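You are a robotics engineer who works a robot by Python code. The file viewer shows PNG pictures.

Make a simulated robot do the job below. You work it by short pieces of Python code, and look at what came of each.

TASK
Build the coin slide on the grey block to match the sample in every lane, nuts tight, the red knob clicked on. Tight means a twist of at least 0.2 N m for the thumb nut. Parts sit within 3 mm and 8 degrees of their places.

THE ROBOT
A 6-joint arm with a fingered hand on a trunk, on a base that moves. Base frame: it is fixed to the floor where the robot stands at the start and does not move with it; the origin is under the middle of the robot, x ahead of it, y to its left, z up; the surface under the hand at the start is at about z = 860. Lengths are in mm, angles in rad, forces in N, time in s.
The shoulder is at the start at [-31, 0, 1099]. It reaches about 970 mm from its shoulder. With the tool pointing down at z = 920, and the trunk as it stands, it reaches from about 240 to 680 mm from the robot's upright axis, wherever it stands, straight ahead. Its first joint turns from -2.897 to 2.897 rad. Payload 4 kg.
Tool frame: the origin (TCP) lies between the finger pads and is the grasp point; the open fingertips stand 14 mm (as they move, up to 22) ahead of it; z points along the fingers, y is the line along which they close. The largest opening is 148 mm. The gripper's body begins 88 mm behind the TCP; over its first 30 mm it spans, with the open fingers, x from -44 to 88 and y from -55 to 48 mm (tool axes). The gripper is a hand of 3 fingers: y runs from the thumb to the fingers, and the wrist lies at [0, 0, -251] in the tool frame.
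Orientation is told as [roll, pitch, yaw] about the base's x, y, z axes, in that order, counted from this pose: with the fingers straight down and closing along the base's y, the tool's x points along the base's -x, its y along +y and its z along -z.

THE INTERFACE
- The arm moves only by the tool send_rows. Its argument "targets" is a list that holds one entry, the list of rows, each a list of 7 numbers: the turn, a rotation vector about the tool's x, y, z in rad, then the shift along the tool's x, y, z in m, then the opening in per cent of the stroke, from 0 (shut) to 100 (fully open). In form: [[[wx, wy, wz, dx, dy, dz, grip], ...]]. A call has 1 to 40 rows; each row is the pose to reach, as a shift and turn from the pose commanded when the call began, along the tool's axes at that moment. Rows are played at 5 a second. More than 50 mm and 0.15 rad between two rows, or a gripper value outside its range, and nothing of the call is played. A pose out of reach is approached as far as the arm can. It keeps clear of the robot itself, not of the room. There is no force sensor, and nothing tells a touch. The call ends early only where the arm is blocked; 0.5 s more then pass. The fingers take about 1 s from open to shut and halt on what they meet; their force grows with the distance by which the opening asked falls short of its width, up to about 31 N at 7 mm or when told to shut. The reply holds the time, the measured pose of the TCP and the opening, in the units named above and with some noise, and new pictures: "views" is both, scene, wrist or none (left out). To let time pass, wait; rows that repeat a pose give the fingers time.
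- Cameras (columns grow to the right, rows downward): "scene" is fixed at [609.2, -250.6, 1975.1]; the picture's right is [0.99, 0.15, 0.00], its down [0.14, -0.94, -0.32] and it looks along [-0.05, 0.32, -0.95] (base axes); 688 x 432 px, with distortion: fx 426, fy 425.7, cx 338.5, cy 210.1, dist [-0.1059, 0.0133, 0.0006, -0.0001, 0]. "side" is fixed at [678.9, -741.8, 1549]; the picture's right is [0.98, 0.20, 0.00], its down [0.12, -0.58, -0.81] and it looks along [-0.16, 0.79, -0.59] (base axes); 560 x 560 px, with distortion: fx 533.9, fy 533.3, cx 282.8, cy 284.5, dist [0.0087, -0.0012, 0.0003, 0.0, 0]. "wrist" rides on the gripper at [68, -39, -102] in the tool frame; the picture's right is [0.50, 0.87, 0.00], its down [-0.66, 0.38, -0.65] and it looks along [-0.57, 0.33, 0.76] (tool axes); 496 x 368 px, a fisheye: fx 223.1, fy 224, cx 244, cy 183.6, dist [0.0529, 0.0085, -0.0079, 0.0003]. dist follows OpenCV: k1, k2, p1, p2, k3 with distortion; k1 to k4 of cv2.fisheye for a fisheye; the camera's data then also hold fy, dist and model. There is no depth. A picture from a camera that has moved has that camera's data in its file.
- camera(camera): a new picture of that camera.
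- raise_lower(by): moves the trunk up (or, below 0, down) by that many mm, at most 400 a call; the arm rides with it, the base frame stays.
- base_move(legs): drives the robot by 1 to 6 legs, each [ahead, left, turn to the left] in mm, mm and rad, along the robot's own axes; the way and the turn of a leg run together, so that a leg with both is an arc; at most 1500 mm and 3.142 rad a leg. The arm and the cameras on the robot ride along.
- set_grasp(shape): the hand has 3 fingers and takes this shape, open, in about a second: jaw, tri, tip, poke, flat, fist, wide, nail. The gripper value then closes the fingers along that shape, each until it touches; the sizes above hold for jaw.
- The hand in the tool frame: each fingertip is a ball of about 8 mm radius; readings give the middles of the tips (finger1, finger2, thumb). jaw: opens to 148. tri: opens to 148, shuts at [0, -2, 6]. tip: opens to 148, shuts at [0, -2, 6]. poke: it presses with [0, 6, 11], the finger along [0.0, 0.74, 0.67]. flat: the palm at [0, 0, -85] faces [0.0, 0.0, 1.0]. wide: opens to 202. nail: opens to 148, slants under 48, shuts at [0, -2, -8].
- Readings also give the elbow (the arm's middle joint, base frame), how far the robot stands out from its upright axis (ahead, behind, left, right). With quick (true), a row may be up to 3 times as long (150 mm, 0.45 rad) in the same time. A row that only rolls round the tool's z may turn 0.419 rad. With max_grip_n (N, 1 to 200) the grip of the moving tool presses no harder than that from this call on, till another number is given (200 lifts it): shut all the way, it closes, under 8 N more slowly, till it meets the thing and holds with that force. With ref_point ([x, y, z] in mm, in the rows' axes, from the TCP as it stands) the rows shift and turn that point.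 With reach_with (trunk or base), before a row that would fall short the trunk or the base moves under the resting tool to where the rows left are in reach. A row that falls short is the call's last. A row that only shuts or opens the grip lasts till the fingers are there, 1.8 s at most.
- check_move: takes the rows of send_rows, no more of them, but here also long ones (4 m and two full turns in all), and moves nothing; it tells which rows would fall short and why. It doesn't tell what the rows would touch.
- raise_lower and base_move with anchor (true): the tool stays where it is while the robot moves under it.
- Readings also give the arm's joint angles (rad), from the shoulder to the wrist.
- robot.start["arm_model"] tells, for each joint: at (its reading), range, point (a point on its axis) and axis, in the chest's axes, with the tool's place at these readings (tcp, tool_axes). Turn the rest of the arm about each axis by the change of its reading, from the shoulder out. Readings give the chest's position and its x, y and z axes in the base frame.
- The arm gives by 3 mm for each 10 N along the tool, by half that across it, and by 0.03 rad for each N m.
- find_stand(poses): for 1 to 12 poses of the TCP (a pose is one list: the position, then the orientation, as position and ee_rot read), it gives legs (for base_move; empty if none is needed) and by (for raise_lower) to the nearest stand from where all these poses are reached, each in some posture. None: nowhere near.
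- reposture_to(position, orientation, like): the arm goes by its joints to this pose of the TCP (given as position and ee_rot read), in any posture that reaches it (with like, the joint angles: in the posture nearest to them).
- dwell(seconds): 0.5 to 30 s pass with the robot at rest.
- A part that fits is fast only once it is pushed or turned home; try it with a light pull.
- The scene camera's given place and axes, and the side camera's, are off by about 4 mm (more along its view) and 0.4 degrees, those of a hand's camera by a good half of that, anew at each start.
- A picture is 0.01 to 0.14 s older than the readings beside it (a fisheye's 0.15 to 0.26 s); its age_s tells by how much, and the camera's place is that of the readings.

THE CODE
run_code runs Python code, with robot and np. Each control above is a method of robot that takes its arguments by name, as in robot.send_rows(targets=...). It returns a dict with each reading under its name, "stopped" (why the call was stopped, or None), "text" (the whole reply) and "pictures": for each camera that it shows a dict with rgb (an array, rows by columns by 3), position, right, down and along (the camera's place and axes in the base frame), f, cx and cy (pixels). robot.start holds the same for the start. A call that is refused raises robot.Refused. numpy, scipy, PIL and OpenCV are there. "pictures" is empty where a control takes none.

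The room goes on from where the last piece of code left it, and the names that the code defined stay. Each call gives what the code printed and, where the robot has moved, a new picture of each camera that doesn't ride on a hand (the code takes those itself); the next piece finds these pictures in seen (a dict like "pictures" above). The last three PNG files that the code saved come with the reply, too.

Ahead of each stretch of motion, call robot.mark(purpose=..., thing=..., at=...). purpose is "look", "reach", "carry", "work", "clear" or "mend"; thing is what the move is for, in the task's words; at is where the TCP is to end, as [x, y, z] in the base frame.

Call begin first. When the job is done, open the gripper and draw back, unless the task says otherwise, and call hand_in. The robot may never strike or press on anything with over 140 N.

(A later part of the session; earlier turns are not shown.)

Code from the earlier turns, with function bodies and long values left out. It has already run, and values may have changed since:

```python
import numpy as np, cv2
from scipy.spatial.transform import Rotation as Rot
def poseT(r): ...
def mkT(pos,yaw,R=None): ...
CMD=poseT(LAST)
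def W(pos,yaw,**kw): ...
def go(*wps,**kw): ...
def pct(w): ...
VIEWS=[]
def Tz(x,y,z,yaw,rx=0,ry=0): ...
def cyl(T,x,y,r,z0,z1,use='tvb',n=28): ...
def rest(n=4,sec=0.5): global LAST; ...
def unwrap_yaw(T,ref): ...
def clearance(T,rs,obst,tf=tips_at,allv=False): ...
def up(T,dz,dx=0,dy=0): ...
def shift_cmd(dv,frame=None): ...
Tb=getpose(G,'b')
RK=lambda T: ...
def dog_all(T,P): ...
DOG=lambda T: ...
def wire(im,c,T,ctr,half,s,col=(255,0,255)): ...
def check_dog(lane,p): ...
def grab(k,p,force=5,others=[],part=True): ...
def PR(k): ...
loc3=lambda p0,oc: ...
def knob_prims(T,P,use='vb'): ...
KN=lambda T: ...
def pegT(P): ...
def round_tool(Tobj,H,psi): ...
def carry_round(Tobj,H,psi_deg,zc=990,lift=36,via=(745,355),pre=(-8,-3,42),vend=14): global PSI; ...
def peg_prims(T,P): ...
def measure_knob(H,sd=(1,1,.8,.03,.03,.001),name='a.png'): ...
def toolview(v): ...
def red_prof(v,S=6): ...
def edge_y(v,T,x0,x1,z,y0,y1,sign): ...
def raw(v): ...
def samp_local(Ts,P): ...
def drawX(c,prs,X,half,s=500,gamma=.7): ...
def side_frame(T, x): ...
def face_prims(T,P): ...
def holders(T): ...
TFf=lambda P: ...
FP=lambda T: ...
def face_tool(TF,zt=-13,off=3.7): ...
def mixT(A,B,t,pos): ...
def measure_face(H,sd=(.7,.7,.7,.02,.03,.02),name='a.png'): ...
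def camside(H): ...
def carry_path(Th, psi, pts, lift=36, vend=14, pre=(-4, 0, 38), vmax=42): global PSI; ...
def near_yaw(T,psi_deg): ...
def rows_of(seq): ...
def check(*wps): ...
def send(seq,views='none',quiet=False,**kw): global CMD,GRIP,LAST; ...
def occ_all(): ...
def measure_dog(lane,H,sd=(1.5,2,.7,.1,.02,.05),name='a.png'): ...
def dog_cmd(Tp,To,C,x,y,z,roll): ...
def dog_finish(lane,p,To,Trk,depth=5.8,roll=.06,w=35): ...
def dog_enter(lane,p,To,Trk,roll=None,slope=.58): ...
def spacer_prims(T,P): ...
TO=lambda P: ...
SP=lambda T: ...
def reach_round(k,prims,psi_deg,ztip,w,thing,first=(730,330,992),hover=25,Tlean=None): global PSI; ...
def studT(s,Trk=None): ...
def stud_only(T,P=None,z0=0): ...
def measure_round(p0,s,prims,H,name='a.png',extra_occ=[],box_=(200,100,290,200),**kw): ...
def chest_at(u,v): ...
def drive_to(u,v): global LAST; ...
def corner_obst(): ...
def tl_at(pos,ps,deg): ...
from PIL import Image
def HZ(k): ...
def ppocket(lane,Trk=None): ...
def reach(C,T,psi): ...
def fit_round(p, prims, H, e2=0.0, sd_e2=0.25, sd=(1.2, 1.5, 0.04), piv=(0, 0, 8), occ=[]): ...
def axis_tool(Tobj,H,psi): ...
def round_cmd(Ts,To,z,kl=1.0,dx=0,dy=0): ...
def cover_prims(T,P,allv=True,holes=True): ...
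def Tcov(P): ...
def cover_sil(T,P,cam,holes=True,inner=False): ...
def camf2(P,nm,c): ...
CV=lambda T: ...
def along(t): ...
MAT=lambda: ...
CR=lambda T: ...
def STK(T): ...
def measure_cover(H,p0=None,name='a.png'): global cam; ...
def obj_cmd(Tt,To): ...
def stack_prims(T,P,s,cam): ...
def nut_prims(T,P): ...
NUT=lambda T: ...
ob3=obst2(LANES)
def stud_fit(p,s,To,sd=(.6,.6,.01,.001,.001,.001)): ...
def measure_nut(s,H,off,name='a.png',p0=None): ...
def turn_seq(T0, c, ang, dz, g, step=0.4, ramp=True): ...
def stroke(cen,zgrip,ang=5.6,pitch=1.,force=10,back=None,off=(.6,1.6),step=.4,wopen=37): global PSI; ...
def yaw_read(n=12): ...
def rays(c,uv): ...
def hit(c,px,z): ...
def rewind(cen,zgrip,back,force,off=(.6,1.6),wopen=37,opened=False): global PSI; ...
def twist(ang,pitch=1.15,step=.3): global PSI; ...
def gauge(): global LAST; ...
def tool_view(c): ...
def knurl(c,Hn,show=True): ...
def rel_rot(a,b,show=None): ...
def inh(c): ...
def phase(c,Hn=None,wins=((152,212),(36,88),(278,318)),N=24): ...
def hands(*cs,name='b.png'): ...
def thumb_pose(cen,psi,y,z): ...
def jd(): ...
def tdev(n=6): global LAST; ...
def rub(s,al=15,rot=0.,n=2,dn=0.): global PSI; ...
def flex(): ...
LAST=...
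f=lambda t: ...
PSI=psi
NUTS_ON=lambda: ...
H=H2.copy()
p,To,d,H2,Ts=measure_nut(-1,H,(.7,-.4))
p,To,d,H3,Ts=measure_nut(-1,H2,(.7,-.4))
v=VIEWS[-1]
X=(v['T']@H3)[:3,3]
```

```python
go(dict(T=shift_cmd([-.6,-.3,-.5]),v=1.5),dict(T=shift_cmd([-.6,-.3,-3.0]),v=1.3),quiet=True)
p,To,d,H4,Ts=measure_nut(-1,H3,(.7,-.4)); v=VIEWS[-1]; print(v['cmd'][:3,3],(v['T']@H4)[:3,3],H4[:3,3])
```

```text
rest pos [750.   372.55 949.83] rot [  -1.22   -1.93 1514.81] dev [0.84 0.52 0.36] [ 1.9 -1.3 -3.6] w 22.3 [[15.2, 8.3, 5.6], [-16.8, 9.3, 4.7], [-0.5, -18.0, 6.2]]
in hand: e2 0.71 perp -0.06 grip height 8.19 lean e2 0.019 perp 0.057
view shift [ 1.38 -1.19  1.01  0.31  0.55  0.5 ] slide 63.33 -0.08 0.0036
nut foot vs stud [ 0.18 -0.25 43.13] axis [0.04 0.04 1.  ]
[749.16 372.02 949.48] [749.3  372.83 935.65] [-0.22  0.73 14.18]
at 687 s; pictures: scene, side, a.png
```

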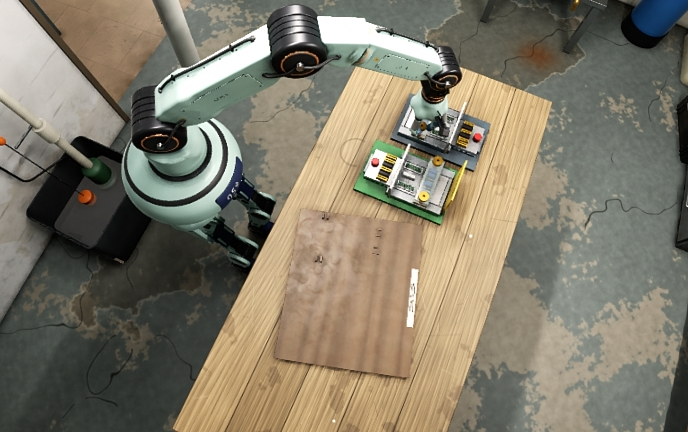

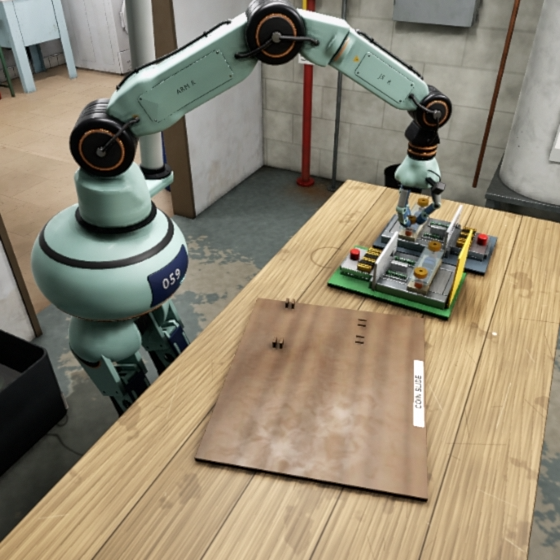

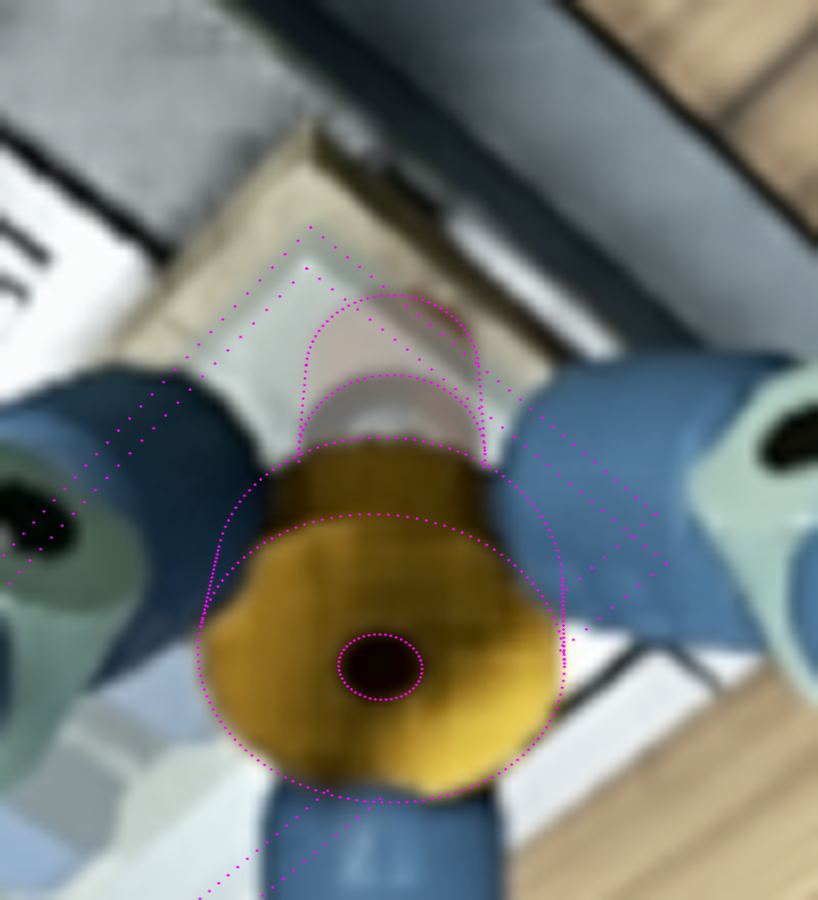

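```python
cen=np.array([748.7,372.4,0]); SIDE=-1; TN2=Tz(749.3,372.9,929.2,0)
robot.mark(purpose='work',thing='thumb nut',at=(CMD[:3,3]-[0,0,4]).tolist())
T1=up(CMD,-1.4); sq=turn_seq(T1,cen,-5.58,0,0,step=.3)
for i,(T,_) in enumerate(sq): T[2,3]-=2.6*(i+1)/len(sq)
send([(T1,0)]+sq,max_grip_n=10); PSI-=5.58
p,To,d,H5,Ts=measure_nut(-1,H4,(.7,-.4)); v=VIEWS[-1]; print(LAST['joint angles'],v['cmd'][:3,3],(v['T']@H5)[:3,3],H5[:3,3])
```

```text
t 691.4 pos [749.8, 372.3, 946.6] dev [ 0.51 -0.11  1.12] w 22.5 tips [[15.3, 8.8, 6.7], [-16.6, 9.7, 5.6], [-0.5, -17.6, 4.3]]
rest pos [750.84 372.27 946.43] rot [  -5.58    0.08 2216.49] dev [ 1.54 -0.14  0.96] [ 3.3 -4.5 -5.1] w 22.6 [[15.3, 8.8, 6.7], [-16.6, 9.7, 5.6], [-0.5, -17.6, 4.3]]
in hand: e2 0.47 perp -1.14 grip height 7.79 lean e2 0.015 perp 0.051
view shift [ 0.6  -0.04 -0.15 -0.43  0.77 -2.2 ] slide 62.54 -0.2 0.0004
nut foot vs stud [ 0.24 -0.9  38.97] axis [0.   0.05 1.  ]
[-0.513, 0.887, 0.0, 1.189, -0.042, 0.997, 2.838] [749.29 372.41 945.48] [749.97 371.04 932.65] [ 0.46  1.51 13.78]
at 692 s; pictures: scene, side, a.png
```

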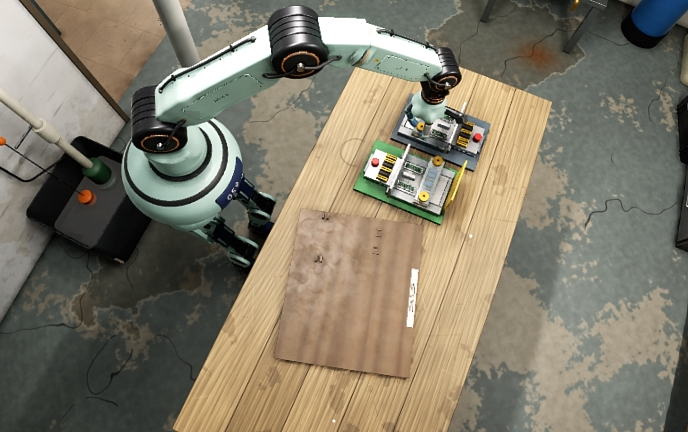

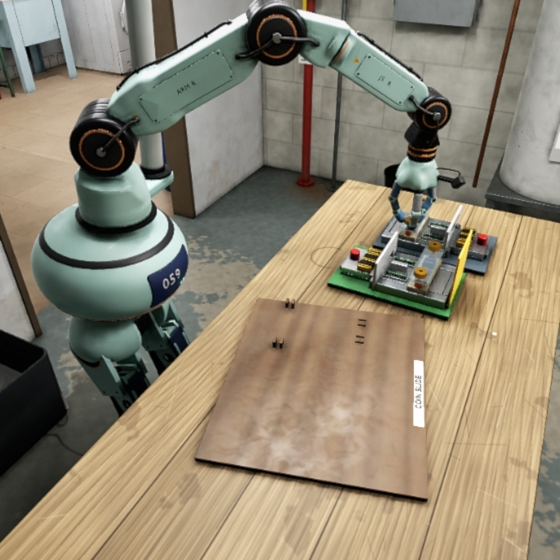

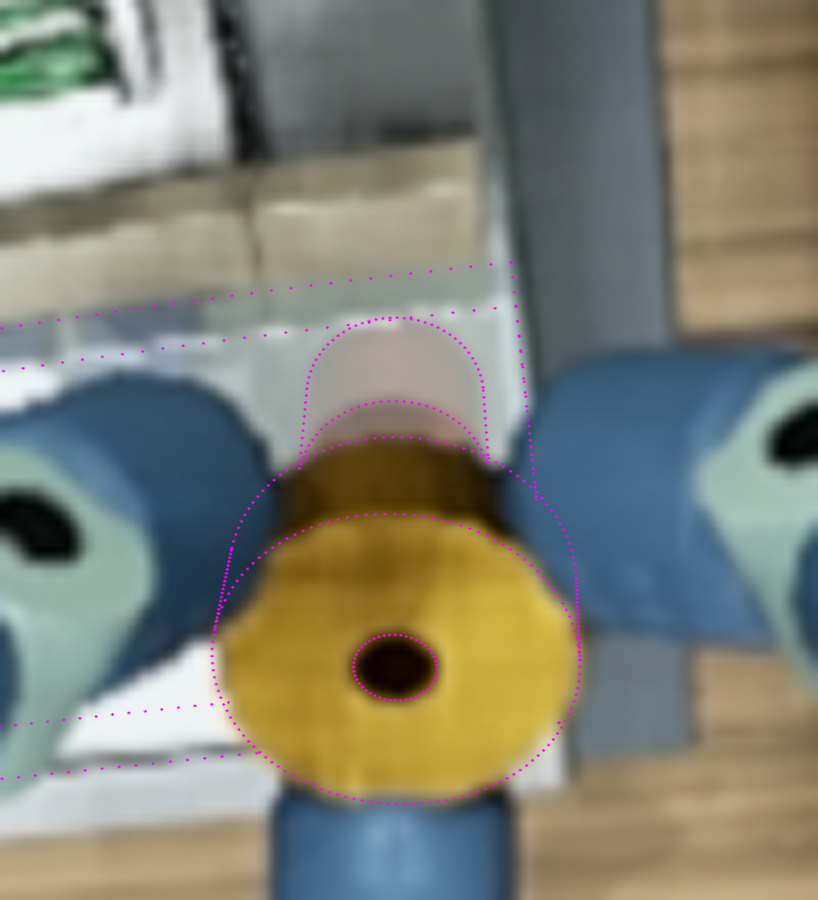

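```python
cen=np.array([748.9,371.9,0]); OFF=(.3,1.0)
robot.mark(purpose='work',thing='thumb nut',at=[748.9,371.9,946.7])
stroke(cen,948.3,ang=5.58,force=10,pitch=1.15,off=OFF); gauge()
stroke(cen,947.5,ang=5.58,force=10,pitch=1.15,off=OFF); gauge()
p,To,d,H5,Ts=measure_nut(-1,H5@Tz(0,0,-1.5,0),(.7,-.4)); v=VIEWS[-1]; print(LAST['joint angles'],v['cmd'][:3,3],(v['T']@H5)[:3,3],H5[:3,3])
```

```text
t 700.5 pos [749.2, 372.5, 947.2] dev [-0.31 -0.24 -0.08] w 24.6 tips [[16.3, 9.6, 5.0], [-16.5, 9.9, 5.1], [0.3, -18.9, 4.4]]
t 700.5 lag [2.4 1.8 1.4] [ 1.1  3.5 -1.3] dev [-0.3 -0.2 -0.1] q7 2.831 w 24.6 tips [[16.3, 9.6, 5.0], [-16.5, 9.9, 5.1], [0.3, -18.9, 4.4]] tip angles [ 0.5 -1.   0.9]
t 708.8 pos [749.5, 373.1, 945.5] dev [-0.01  0.36 -0.98] w 20.0 tips [[17.9, 9.6, 6.2], [-16.2, 9.1, 5.7], [0.0, -17.3, 5.7]]
t 708.8 lag [ 1.8 -2.4 -0.6] [ 0.6 -3.2  0.8] dev [-0.   0.4 -1. ] q7 2.833 w 20.0 tips [[17.9, 9.6, 6.2], [-16.2, 9.1, 5.7], [0.0, -17.3, 5.7]] tip angles [-1.8  0.7  0. ]
rest pos [750.37 373.45 945.94] rot [  -1.97    1.06 2225.7 ] dev [ 0.86  0.7  -0.54] [ 0.4 -2.2  4.1] w 20.8 [[17.9, 9.6, 6.2], [-16.5, 8.8, 5.5], [0.1, -18.4, 6.1]]
in hand: e2 0.10 perp -1.52 grip height 9.71 lean e2 0.009 perp 0.040
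view shift [ 0.39 -0.31 -0.23  0.37  0.13 -2.23] slide 62.62 -0.11 0.0013
nut foot vs stud [-0.36 -0.67 36.47] axis [0.01 0.04 1.  ]
[-0.515, 0.887, 0.0, 1.189, -0.044, 0.998, 2.829] [749.51 372.74 946.48] [749.66 371.69 930.23] [ 0.94  1.66 15.71]
at 709 s; pictures: scene, side, a.png
```

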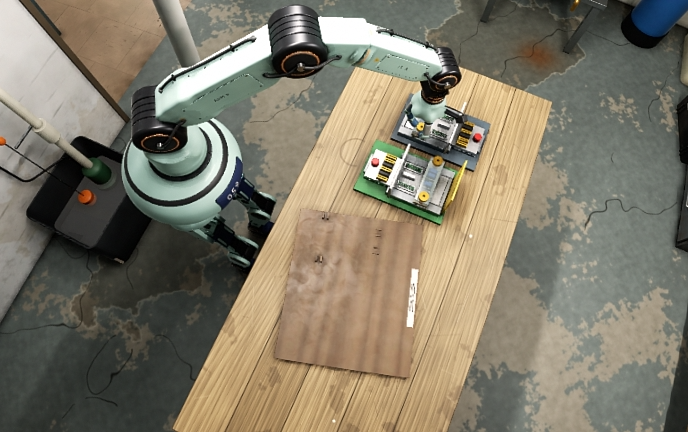

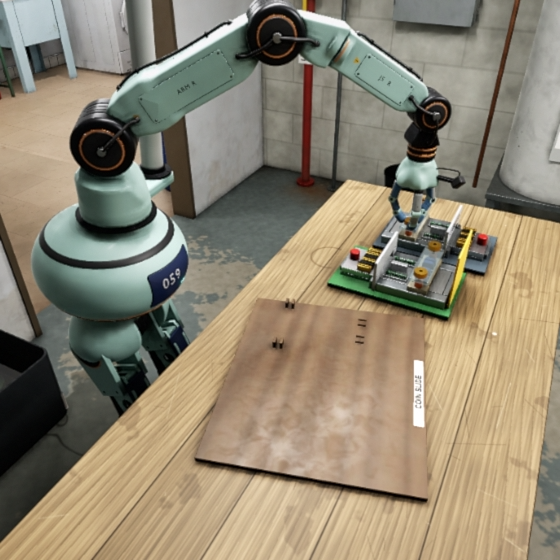

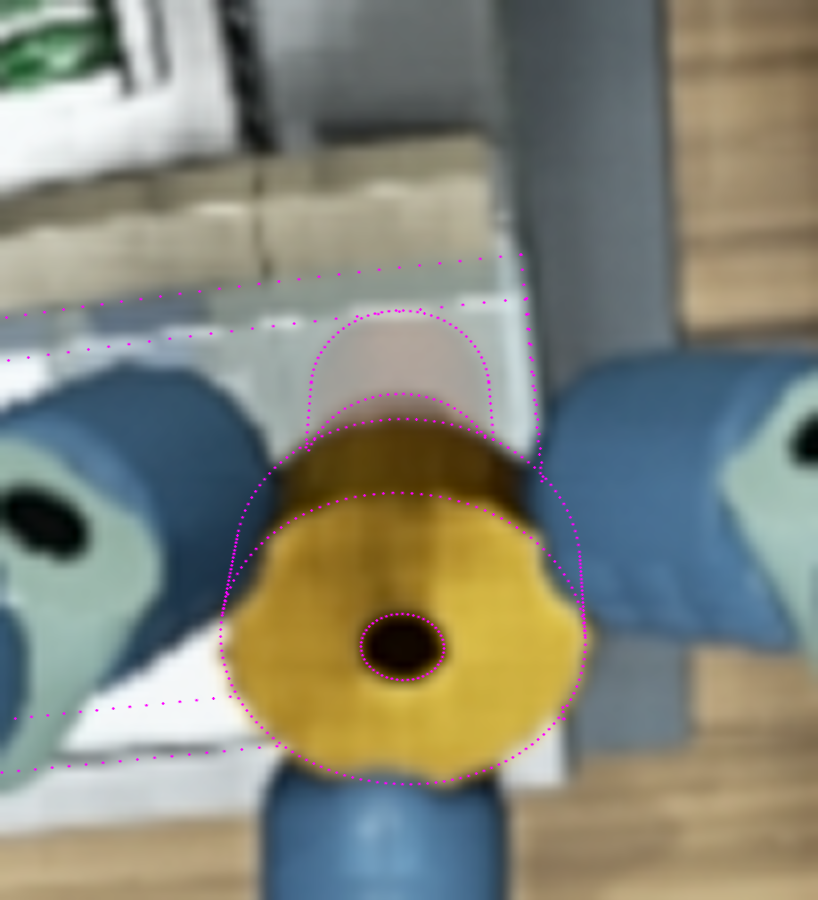

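```python
robot.mark(purpose='work',thing='thumb nut',at=[748.9,371.9,945.6])
stroke(cen,946.6,ang=5.58,force=10,pitch=1.15,off=OFF); gauge()
p,To,d,H5,Ts=measure_nut(-1,H5,(.7,-.4)); v=VIEWS[-1]; print(LAST['joint angles'],v['cmd'][:3,3],(v['T']@H5)[:3,3],H5[:3,3]); gauge()
```

```text
t 718.0 pos [748.6, 371.6, 945.3] dev [-0.91 -1.14 -0.28] w 23.6 tips [[17.8, 8.4, 6.1], [-16.0, 9.7, 5.0], [0.3, -17.8, 5.0]]
t 718.0 lag [-1.   3.  -2.6] [-2.9  1.3 -1.5] dev [-0.9 -1.1 -0.3] q7 2.834 w 23.6 tips [[17.8, 8.4, 6.1], [-16.0, 9.7, 5.0], [0.3, -17.8, 5.0]] tip angles [-4.7 -1.2  1. ]
rest pos [749.6  371.81 944.59] rot [   1.34   -0.3  2223.37] dev [ 0.08 -0.93 -0.99] [-0.6  1.2  1.7] w 23.5 [[17.8, 8.4, 6.1], [-15.0, 9.0, 5.2], [0.3, -17.8, 5.0]]
in hand: e2 0.50 perp -0.79 grip height 9.06 lean e2 0.002 perp 0.034
view shift [ 2.01 -0.13  0.79  0.05 -0.29 -3.18] slide 63.03 0.14 0.0068
nut foot vs stud [ 0.44 -1.   36.79] axis [0.01 0.03 1.  ]
[-0.515, 0.892, 0.0, 1.183, -0.044, 1.004, 2.831] [749.51 372.74 945.58] [748.71 370.98 929.53] [ 0.13  1.19 15.06]
t 718.5 lag [-0.4  2.2  2.4] [-0.7  0.3  1.1] dev [-0.9 -1.2 -0.2] q7 2.831 w 23.5 tips [[17.8, 8.4, 6.1], [-15.0, 9.0, 5.2], [0.3, -17.8, 5.0]] tip angles [-4.7 -1.   1. ]
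at 718 s; pictures: scene, side, a.png
```

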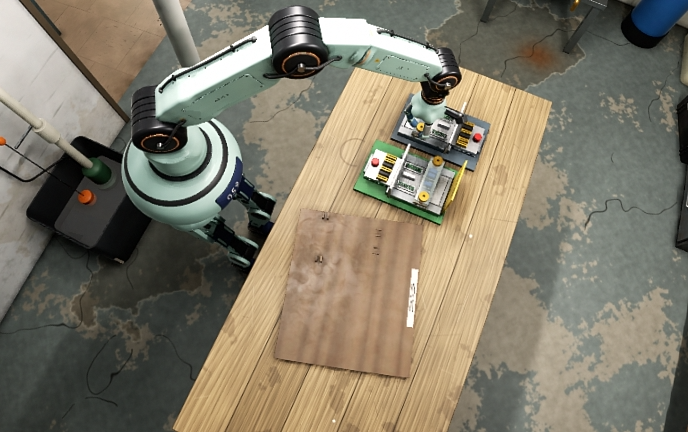

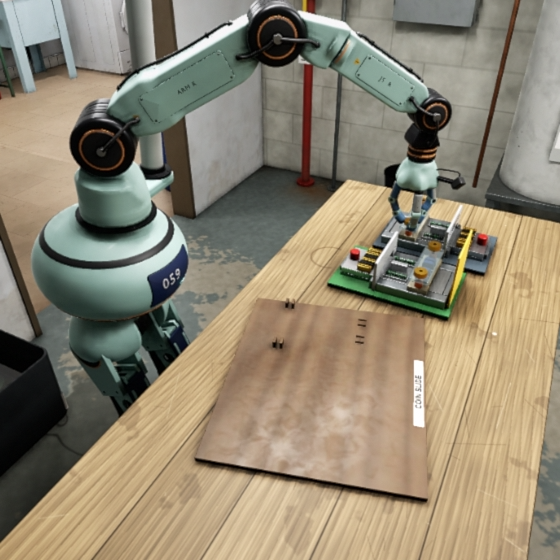

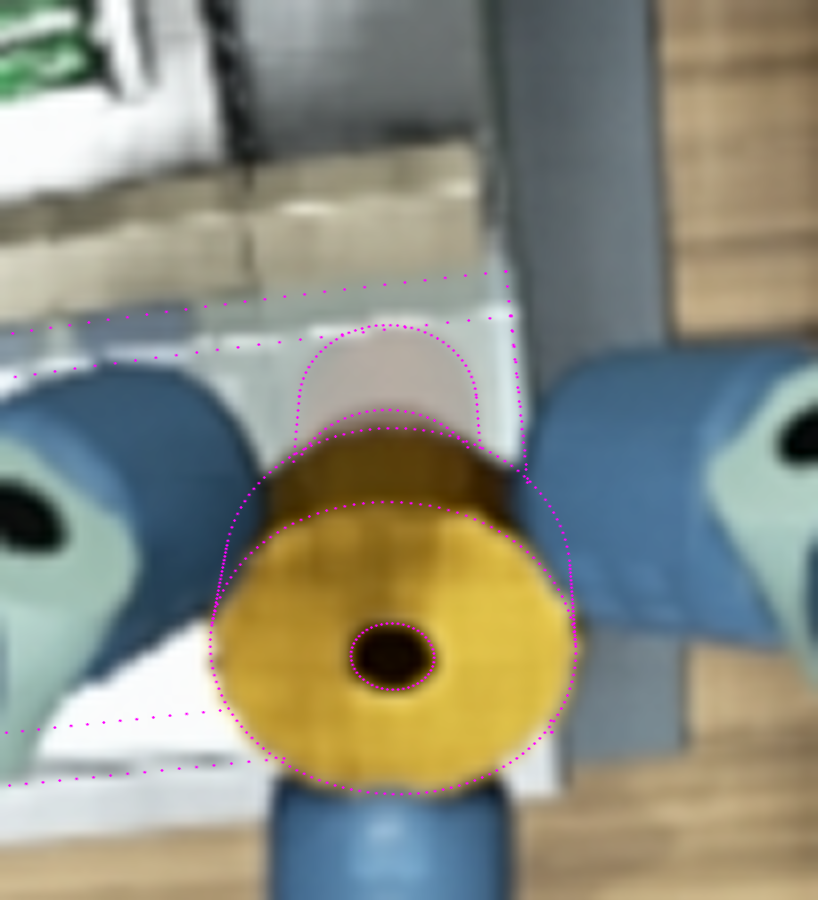

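```python
def trail():
    f=np.array(LAST['fingertips']); an=np.degrees(np.arctan2(f[:,1],f[:,0]))-[30,150,-90]; return an[:2].mean()
robot.mark(purpose='work',thing='thumb nut',at=[748.9,371.9,944.6])
rewind(cen,945.3,5.58,200,off=OFF); gauge(); t0=trail(); tot=0
for a in(1.2,.6,.6,.5,.4,.4,.4,.4,.4,.4):
    twist(a,step=.3); tot+=a; print('   turned',round(tot,2),'trail',round(trail()-t0,1))
    if trail()-t0<-5.5: break
dv,n0_=yaw_read(8); phase(n0_); hands(n0_)
```

```text
t 724.2 pos [750.1, 372.6, 945.5] dev [0.19 0.45 0.2 ] w 24.7 tips [[17.0, 9.4, 4.8], [-14.0, 7.2, 4.9], [-0.3, -17.6, 5.2]]
t 724.2 lag [-0.9  2.   0.6] [-2.2 -0.6  0.3] dev [0.2 0.5 0.2] q7 -2.745 w 24.7 tips [[17.0, 9.4, 4.8], [-14.0, 7.2, 4.9], [-0.3, -17.6, 5.2]] tip angles [-1.1  2.8 -1. ]
t 725.6 lag [-1.9  2.5 -5.4] [-0.6  4.9 -4.3] dev [ 2.3  1.1 -2.1] q7 -1.545 w 24.3 tips [[15.5, 8.9, 3.9], [-14.0, 7.2, 4.9], [-0.6, -16.5, 5.3]] tip angles [-0.1  2.8 -2.1]
   turned 1.2 trail 0.5
t 726.5 lag [ 0.7 -1.2 -1.4] [-1.2 -1.6 -1.1] dev [ 1.6  0.7 -1. ] q7 -0.946 w 24.3 tips [[15.5, 8.9, 3.9], [-14.0, 7.2, 4.9], [-0.6, -16.5, 5.3]] tip angles [-0.1  2.8 -2.1]
   turned 1.8 trail 0.5
t 727.4 lag [-5.1 -1.6 -3.4] [-4.7  0.3 -1.8] dev [ 1.7  0.1 -0.6] q7 -0.342 w 24.3 tips [[15.7, 9.8, 3.8], [-14.0, 7.2, 4.9], [-0.6, -16.5, 5.3]] tip angles [ 2.   2.8 -2.1]
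   turned 2.4 trail 1.5
t 728.3 lag [-3.7 -1.7 -3.4] [-5.7 -0.5 -5.8] dev [ 0.6 -1.9 -2.2] q7 0.161 w 24.2 tips [[15.7, 9.8, 3.8], [-14.0, 7.2, 4.9], [-0.6, -16.5, 5.3]] tip angles [ 2.   2.8 -2.1]
   turned 2.9 trail 1.5
t 729.4 lag [-4.5  3.  -0.4] [-1.1  2.9 -1.4] dev [ 0.2 -2.2 -2.3] q7 0.555 w 24.2 tips [[15.7, 9.8, 3.8], [-14.1, 9.1, 5.0], [-0.6, -16.5, 5.3]] tip angles [ 2.  -2.8 -2.1]
   turned 3.3 trail -1.3
t 730.5 lag [-0.8  0.6 -6.4] [-1.2  0.9 -3.9] dev [ 0.5 -1.4 -0.7] q7 0.96 w 24.2 tips [[17.6, 9.5, 3.4], [-14.1, 9.1, 5.0], [0.3, -17.3, 4.5]] tip angles [-1.6 -2.8  1. ]
   turned 3.7 trail -3.1
t 731.4 lag [-5.6 -2.3  0.6] [-2.9 -1.4  3.2] dev [ 0.1 -1.3 -0.8] q7 1.356 w 24.2 tips [[17.6, 9.5, 3.4], [-14.1, 9.1, 5.0], [0.3, -17.3, 4.5]] tip angles [-1.6 -2.8  1. ]
   turned 4.1 trail -3.1
t 732.3 lag [-2.8 -1.5  1.6] [ 0.7 -1.9  3.5] dev [-0.8 -1.  -0.9] q7 1.754 w 24.3 tips [[17.9, 7.9, 4.4], [-13.3, 10.2, 5.3], [0.3, -17.3, 4.5]] tip angles [-6.2 -7.5  1. ]
   turned 4.5 trail -7.7
rot dev mrad [ 0.7 -1.9  3.5] +- [0. 0. 0.] cam [ 807.8  421.  1045.1]
nut in hand [ 1.6  0.8 13.7]
   knurl in the room 2.9 ['71:2.5(0.07/0.09)', '181:14.9(0.37/0.62)', '298:3.2(0.13/0.09)']
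at 732 s; pictures: scene, side, b.png
```

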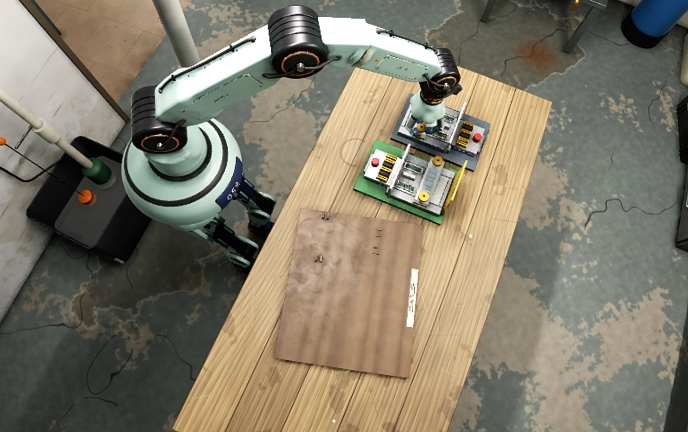

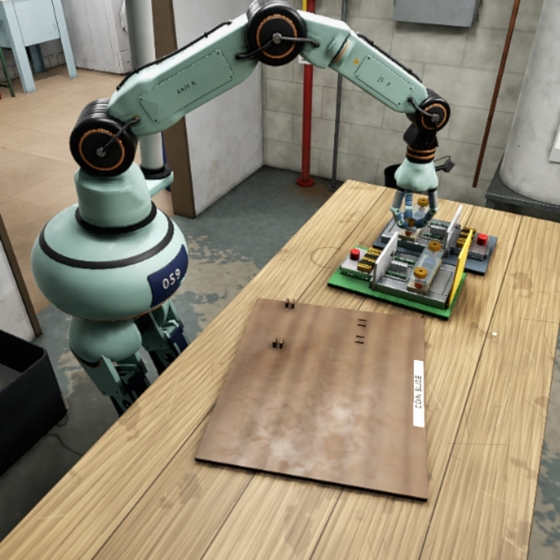

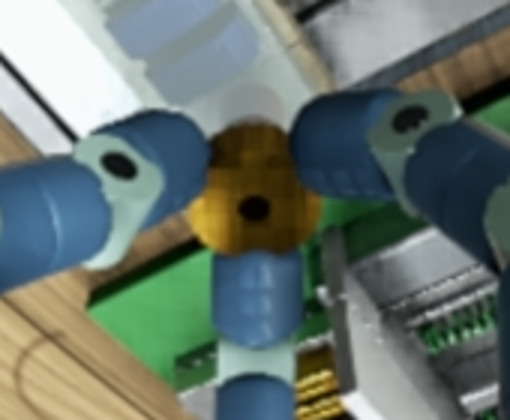

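```python
def tw2(ang,s=0.,step=.1):
    global PSI
    sq=turn_seq(CMD.copy(),cen,-ang,-1.1*ang/2/np.pi,0,step=step) if ang else [(CMD.copy(),0),(CMD.copy(),0)]
    for i,(T,_) in enumerate(sq): T[:3,3]+=T[:3,0]*s*min(1,(i+1)/max(1,len(sq)-1))
    send(sq,quiet=True); PSI-=ang; gauge(); M=poseT(LAST); print('   dev tool',(CMD[:3,:3].T@(M[:3,3]-CMD[:3,3])).round(1),'trail %.1f'%trail()); dv,c=yaw_read(8); phase(c); return c
robot.mark(purpose='work',thing='thumb nut',at=CMD[:3,3].tolist())
n1_=tw2(.17,3.); hands(n0_,n1_)
```

```text
t 733.1 lag [-5.   4.   7.4] [-7.   3.6  4.2] dev [-3.5 -0.7 -0.8] q7 1.922 w 24.3 tips [[16.6, 8.9, 4.4], [-13.3, 10.2, 5.3], [0.3, -17.3, 4.5]] tip angles [-1.8 -7.5  1. ]
   dev tool [-3.5  0.7  0.8] trail -4.6
rot dev mrad [-7.   3.6  4.2] +- [0. 0. 0.] cam [ 818.6  411.2 1043.8]
nut in hand [ 1.5  0.9 13.3]
   knurl in the room 8.6 ['69:8.2(0.03/0.02)', '180:6.1(0.10/0.16)', '299:9.9(0.12/0.09)']
at 733 s; pictures: scene, side, b.png
```

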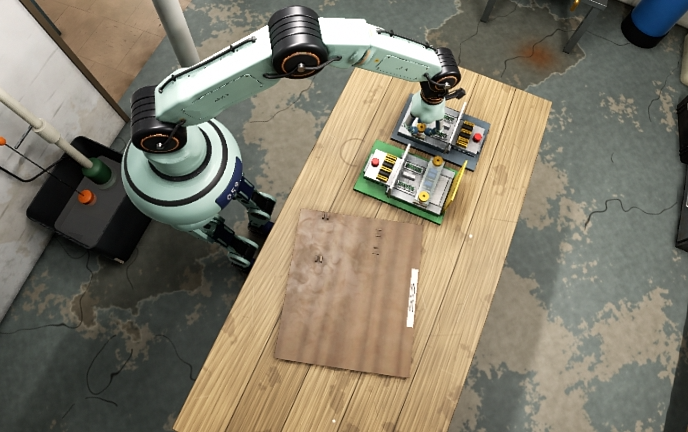

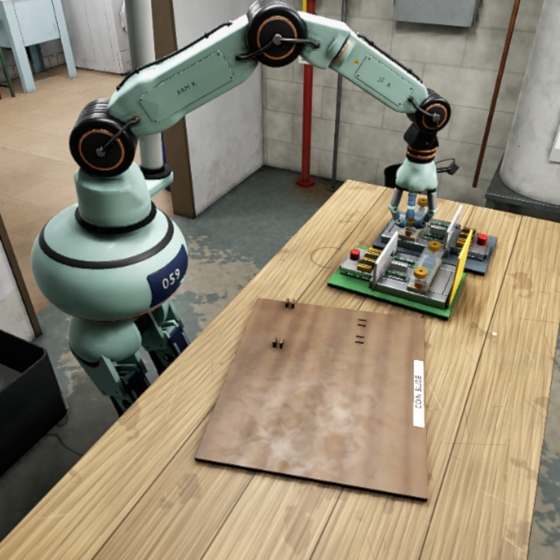

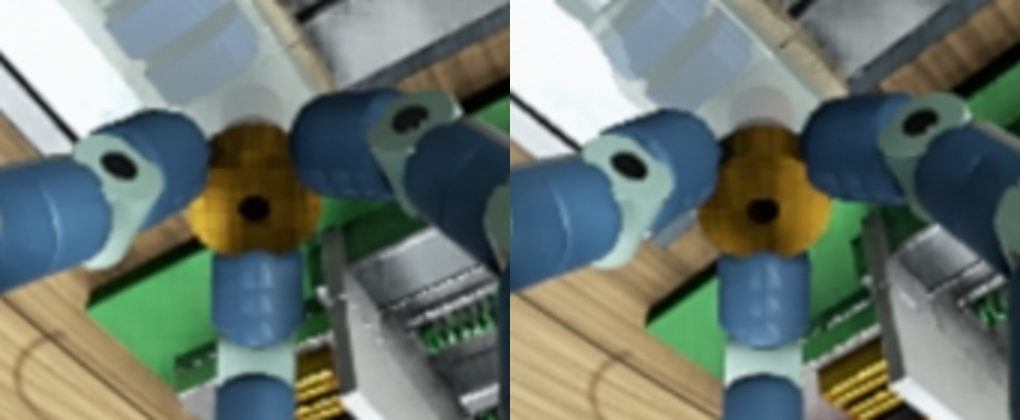

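```python
cs=[n1_]
for i in range(4):
    cs.append(tw2(.17))
    if trail()<-9 or LAST['joint angles'][6]>2.62: break
hands(*cs[-3:])
```

```text
t 734.0 lag [-1.1  5.3 10.4] [-1.2  3.9  8.5] dev [-3.5 -0.5  0.5] q7 2.084 w 24.5 tips [[16.6, 8.9, 4.4], [-14.2, 9.0, 5.3], [0.3, -17.3, 4.5]] tip angles [-1.8 -2.4  1. ]
   dev tool [-3.4  1.1 -0.5] trail -2.1
rot dev mrad [-1.2  3.9  8.5] +- [0. 0. 0.] cam [ 824.1  400.9 1045.2]
nut in hand [ 0.8  1.2 14.2]
   knurl in the room 12.7 ['66:12.9(0.07/0.07)', '181:13.5(0.09/0.13)', '298:11.7(0.20/0.15)']
t 734.8 lag [-0.9  0.3 10.4] [-2.2  0.8 10. ] dev [-3.5  0.3  0.4] q7 2.255 w 24.5 tips [[17.4, 8.9, 4.4], [-14.2, 9.0, 5.3], [0.3, -17.3, 4.5]] tip angles [-2.9 -2.4  1. ]
   dev tool [-3.4  0.9 -0.4] trail -2.6
rot dev mrad [-2.2  0.8 10. ] +- [0. 0. 0.] cam [ 827.1  387.9 1044.1]
nut in hand [ 1.7  0.8 13.1]
   knurl in the room 4.6 ['67:2.5(0.13/0.06)', '182:5.3(0.09/0.04)', '296:6.5(0.12/0.11)']
t 735.6 lag [-2.   4.6 17.4] [-3.1  3.7 16. ] dev [-3.4  0.9  0.4] q7 2.419 w 24.5 tips [[17.5, 7.8, 3.7], [-14.2, 9.0, 5.3], [0.3, -17.3, 4.5]] tip angles [-6.  -2.4  1. ]
   dev tool [-3.4  1.  -0.4] trail -4.2
rot dev mrad [-3.1  3.7 16. ] +- [0. 0. 0.] cam [ 827.3  373.5 1044.5]
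nut in hand [ 1.5  0.8 13.7]
   knurl in the room 11.8 ['67:11.6(0.04/0.09)', '182:12.7(0.24/0.24)', '298:11.2(0.05/0.09)']
t 736.4 lag [-1.4  6.3 16.4] [-1.9  3.7 15. ] dev [-1.9  1.2 -1.3] q7 2.587 w 24.5 tips [[17.5, 7.8, 3.7], [-13.5, 10.2, 4.8], [0.3, -17.3, 4.5]] tip angles [-6.  -7.1  1. ]
   dev tool [-2.3  0.3  1.3] trail -6.5
rot dev mrad [-1.9  3.7 15. ] +- [0. 0. 0.] cam [ 828.3  361.4 1044.7]
nut in hand [ 1.4  0.8 14. ]
   knurl in the room 3.5 ['69:2.2(0.07/0.11)', '182:3.7(0.26/0.14)', '297:6.7(0.05/0.15)']
at 736 s; pictures: scene, side, b.png
```

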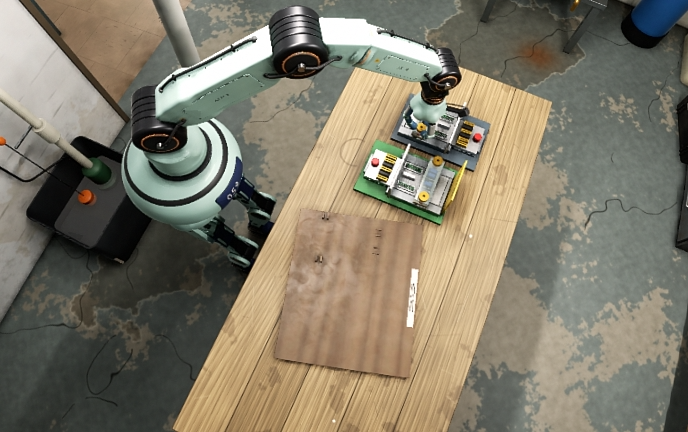

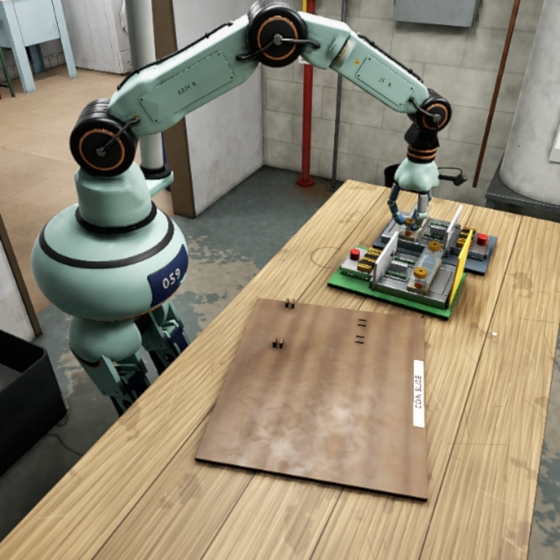

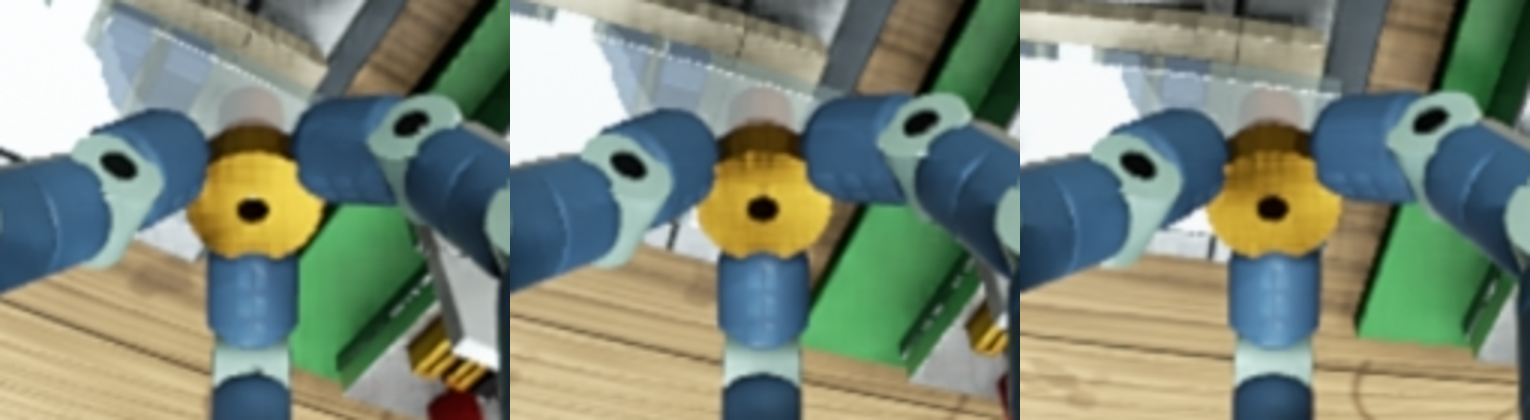

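```python
g=pct(38); y0=unwrap_yaw(CMD,PSI); Ta=mkT(np.array([0,0,944.8]),y0); Ta[:2,3]=cen[:2]-(Ta[:3,:3]@np.r_[OFF,0])[:2]
robot.mark(purpose='clear',thing='thumb nut',at=(Ta[:3,3]+[0,0,24]).tolist())
Tm=CMD.copy(); Tm[:3,3]=(CMD[:3,3]+Ta[:3,3])/2
send([(Tm,g),(Ta,g)],quiet=True); gauge()
cenN=cen.copy(); cen=np.array([779.0,480.1,0]); SIDE=1; y1=y0+1.25
Tg=mkT(np.array([0,0,945.0]),y1); Tg[:2,3]=cen[:2]-(Tg[:3,:3]@np.r_[OFF,0])[:2]
wp=[W(Ta[:3,3]+[0,0,27],y0+.15,v=12,b=10),W(Tg[:3,3]+[0,0,27],y1-.1,v=28,b=10,w=.142),dict(T=up(Tg,8),v=10,b=3),dict(T=Tg,v=5)]
seq=check(*wp); o={k_:v for k_,v in ob3.items() if k_!='cover'}; o['block']=[q_ for q_ in o['block'] if q_['k']=='box']
o['nuts']=[cyl(Tz(779.1,479.9,929.2,0),0,0,13.4,0,13.8),cyl(TN2,0,0,13.4,0,13.8)]
cl=[clearance(T,[27],o) for T,_ in seq]; print(len(seq),min(cl)); assert min(cl)[0]>2
robot.mark(purpose='reach',thing='thumb nut',at=Tg[:3,3].tolist())
send(seq,quiet=True); PSI=y1; LAST=robot.dwell(seconds=.5); gauge(); dv,f0=yaw_read(8); phase(f0); hands(f0)
```

```text
t 737.2 lag [-0.9  2.   3.4] [-1.5  0.   0.8] dev [ 0.7 -0.4 -1. ] q7 2.604 w 36.3 tips [[23.1, 11.8, 4.7], [-19.6, 12.9, 4.6], [-0.1, -25.7, 5.4]] tip angles [-2.9 -3.4 -0.2]
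15 (3.3, 'nuts', 'F1', 0, 27.0)
t 741.0 lag [-2.8  0.6  0.6] [-2.7 -1.8  0.4] dev [ 1.  -0.7  0.7] q7 1.478 w 36.5 tips [[23.5, 14.4, 6.6], [-23.3, 14.5, 6.1], [-1.0, -26.4, 6.2]] tip angles [ 1.5 -1.9 -2.2]
rot dev mrad [-2.7 -1.8  0.4] +- [0. 0. 0.] cam [ 816.2  551.3 1044.9]
nut in hand [-0.2  1.9 14.4]
   knurl in the room 5.9 ['190:5.9(0.11/0.32)']
at 741 s; pictures: scene, side, b.png
```

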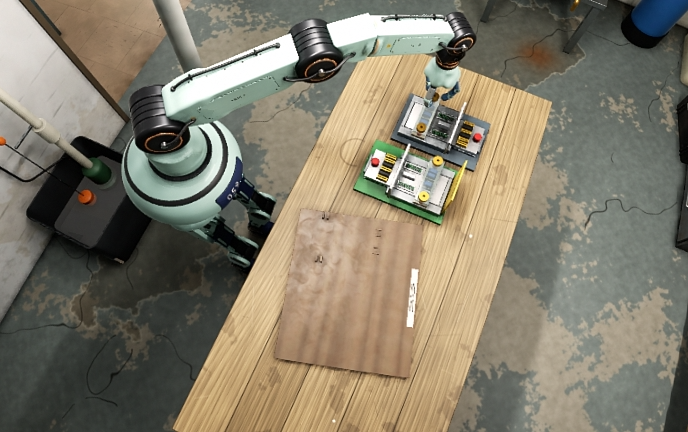

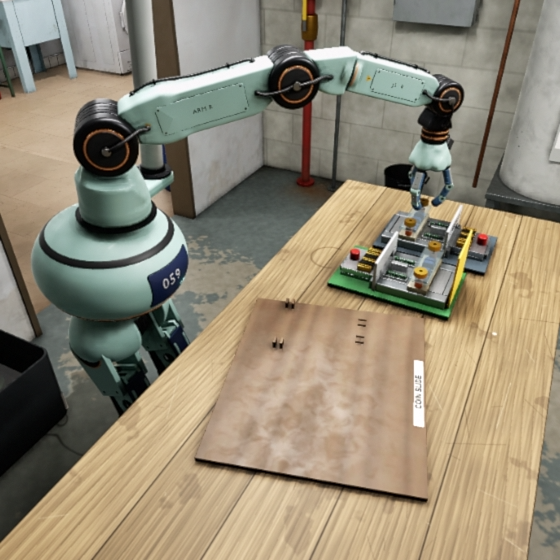

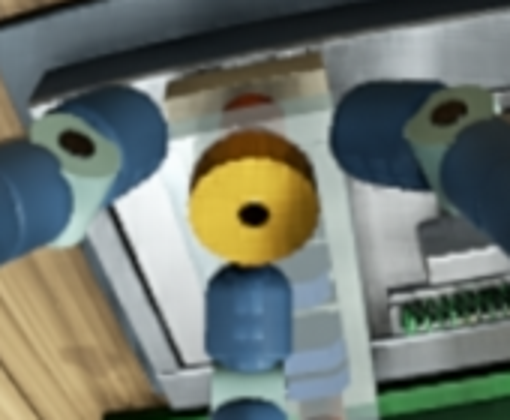

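```python
robot.mark(purpose='work',thing='thumb nut',at=CMD[:3,3].tolist())
send([(CMD.copy(),0)],max_grip_n=200,quiet=True); gauge()
def zlag(): return Rot.from_matrix(poseT(LAST)[:3,:3]@CMD[:3,:3].T).as_rotvec()[2]*1000
cs=[tw2(.17,3.)]
for i in range(3):
    if trail()<-9 or zlag()>14: break
    cs.append(tw2(.15))
hands(*cs[-3:])
```

```text
t 742.2 lag [-2.8  0.6  0.6] [-4.8  0.3 -0.7] dev [ 1.1  1.  -1.3] q7 1.48 w 20.5 tips [[15.5, 7.7, 4.9], [-16.8, 9.1, 6.3], [-0.4, -16.1, 5.4]] tip angles [-3.6  1.6 -1.4]
t 743.3 lag [-5.9 11.6  4.6] [-4.7  8.5  3.3] dev [-1.5  0.2 -1.8] q7 1.642 w 21.1 tips [[16.2, 5.8, 5.6], [-15.9, 11.5, 6.1], [0.1, -15.1, 4.3]] tip angles [-10.3  -5.9   0.4]
   dev tool [-1.3 -0.8  1.8] trail -8.1
rot dev mrad [-4.7  8.5  3.3] +- [0. 0. 0.] cam [ 829.   545.9 1044.3]
nut in hand [-1.1  2.8 14.2]
   knurl in the room 6.1 ['74:5.1(0.09/0.08)', '185:7.7(0.11/0.08)', '295:2.4(0.01/0.10)']
t 744.5 lag [-1.4  5.8  7.6] [-2.1  4.5  9.2] dev [-1.7  0.4 -1.8] q7 1.787 w 21.2 tips [[16.5, 6.9, 5.1], [-15.1, 12.9, 5.9], [0.1, -15.1, 4.3]] tip angles [ -7.3 -10.5   0.4]
   dev tool [-1.5 -0.8  1.8] trail -8.9
rot dev mrad [-2.1  4.5  9.2] +- [0. 0. 0.] cam [ 836.3  536.9 1046. ]
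nut in hand [-1.5  3.3 15.3]
   knurl in the room 7.1 ['75:6.7(0.07/0.05)', '184:4.9(0.21/0.38)', '297:7.7(0.12/0.08)']
t 745.3 lag [-3.2  1.7 11.6] [-2.   2.7 13.9] dev [ 1.1 -0.3 -0.2] q7 1.934 w 20.3 tips [[13.8, 6.1, 4.6], [-15.7, 14.2, 6.2], [0.1, -15.1, 4.3]] tip angles [ -6.2 -12.1   0.4]
   dev tool [1.1 0.4 0.2] trail -9.1
rot dev mrad [-2.   2.7 13.9] +- [0. 0. 0.] cam [ 846.9  529.3 1044.6]
nut in hand [-2.7  2.6 14. ]
   knurl in the room 4.8 ['79:4.5(0.08/0.04)', '183:7.4(0.04/0.12)', '299:5.5(0.09/0.09)']
at 745 s; pictures: scene, side, b.png
```

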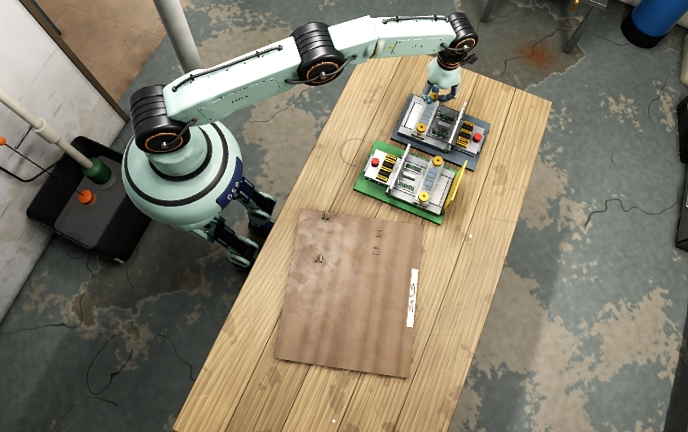

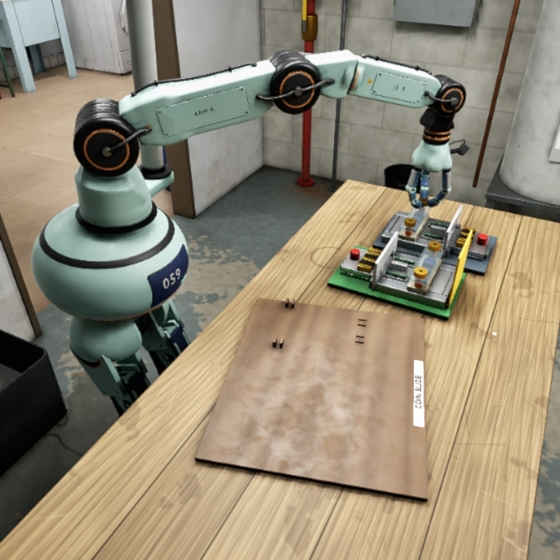

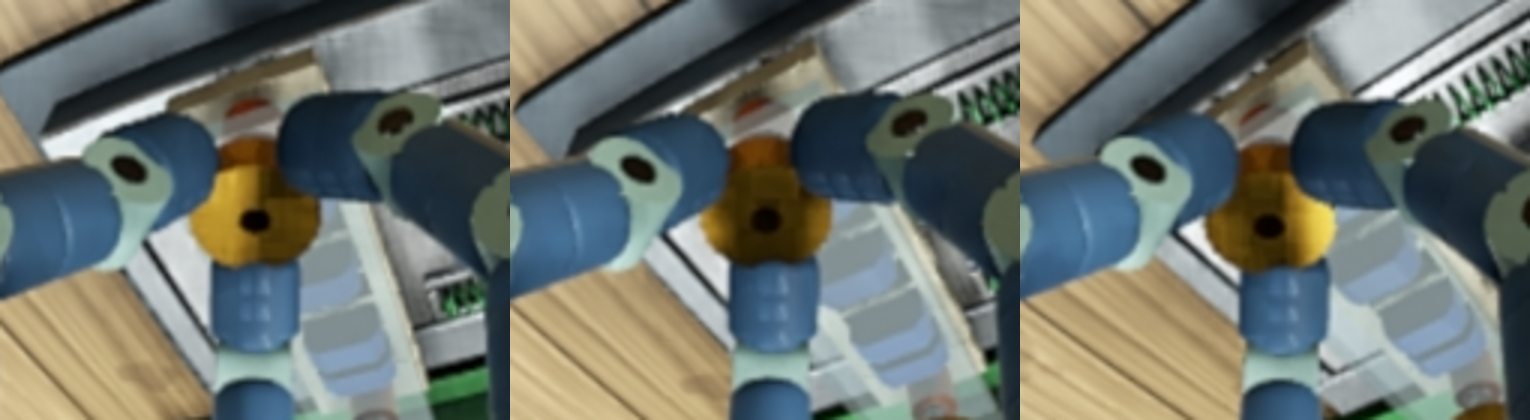

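```python
y0=unwrap_yaw(CMD,PSI); Ta=mkT(np.array([0,0,945.5]),y0); Ta[:2,3]=cen[:2]-(Ta[:3,:3]@np.r_[OFF,0])[:2]
Tf=mkT(np.array([765,430,1030.]),y0)
robot.mark(purpose='clear',thing='thumb nut',at=Tf[:3,3].tolist())
Tm=CMD.copy(); Tm[:3,3]=(CMD[:3,3]+Ta[:3,3])/2
send([(Tm,pct(42)),(Ta,pct(42))],quiet=True); gauge()
wp=[dict(T=up(Ta,45),v=16,b=18),dict(T=Tf,v=30,g=100)]
seq=check(*wp); send(seq,quiet=True)
p=rest(n=8,sec=.8)
Image.fromarray(np.clip(255*(np.clip(p['rgb'],0,255)/255.)**.9,0,255).astype(np.uint8)).crop((100,0,400,260)).resize((1350,1170),Image.BICUBIC).save('a.png')
```

```text
t 746.2 lag [-5.2  1.5 -0.4] [-3.7  1.2 -0.7] dev [ 1.  -0.2  0. ] q7 1.95 w 41.1 tips [[23.9, 12.5, 6.3], [-24.1, 15.3, 6.3], [0.3, -27.8, 5.8]] tip angles [-2.4 -2.4  0.6]
rest pos [ 763.97  430.65 1032.05] rot [    3.9     -0.91 -3051.38] dev [-1.03  0.65  2.05] [-4.   0.6  0.2] w 146.9 [[70.7, 41.5, 5.4], [-70.4, 40.5, 5.7], [-0.1, -82.2, 5.9]]
at 749 s; pictures: scene, side, a.png
```

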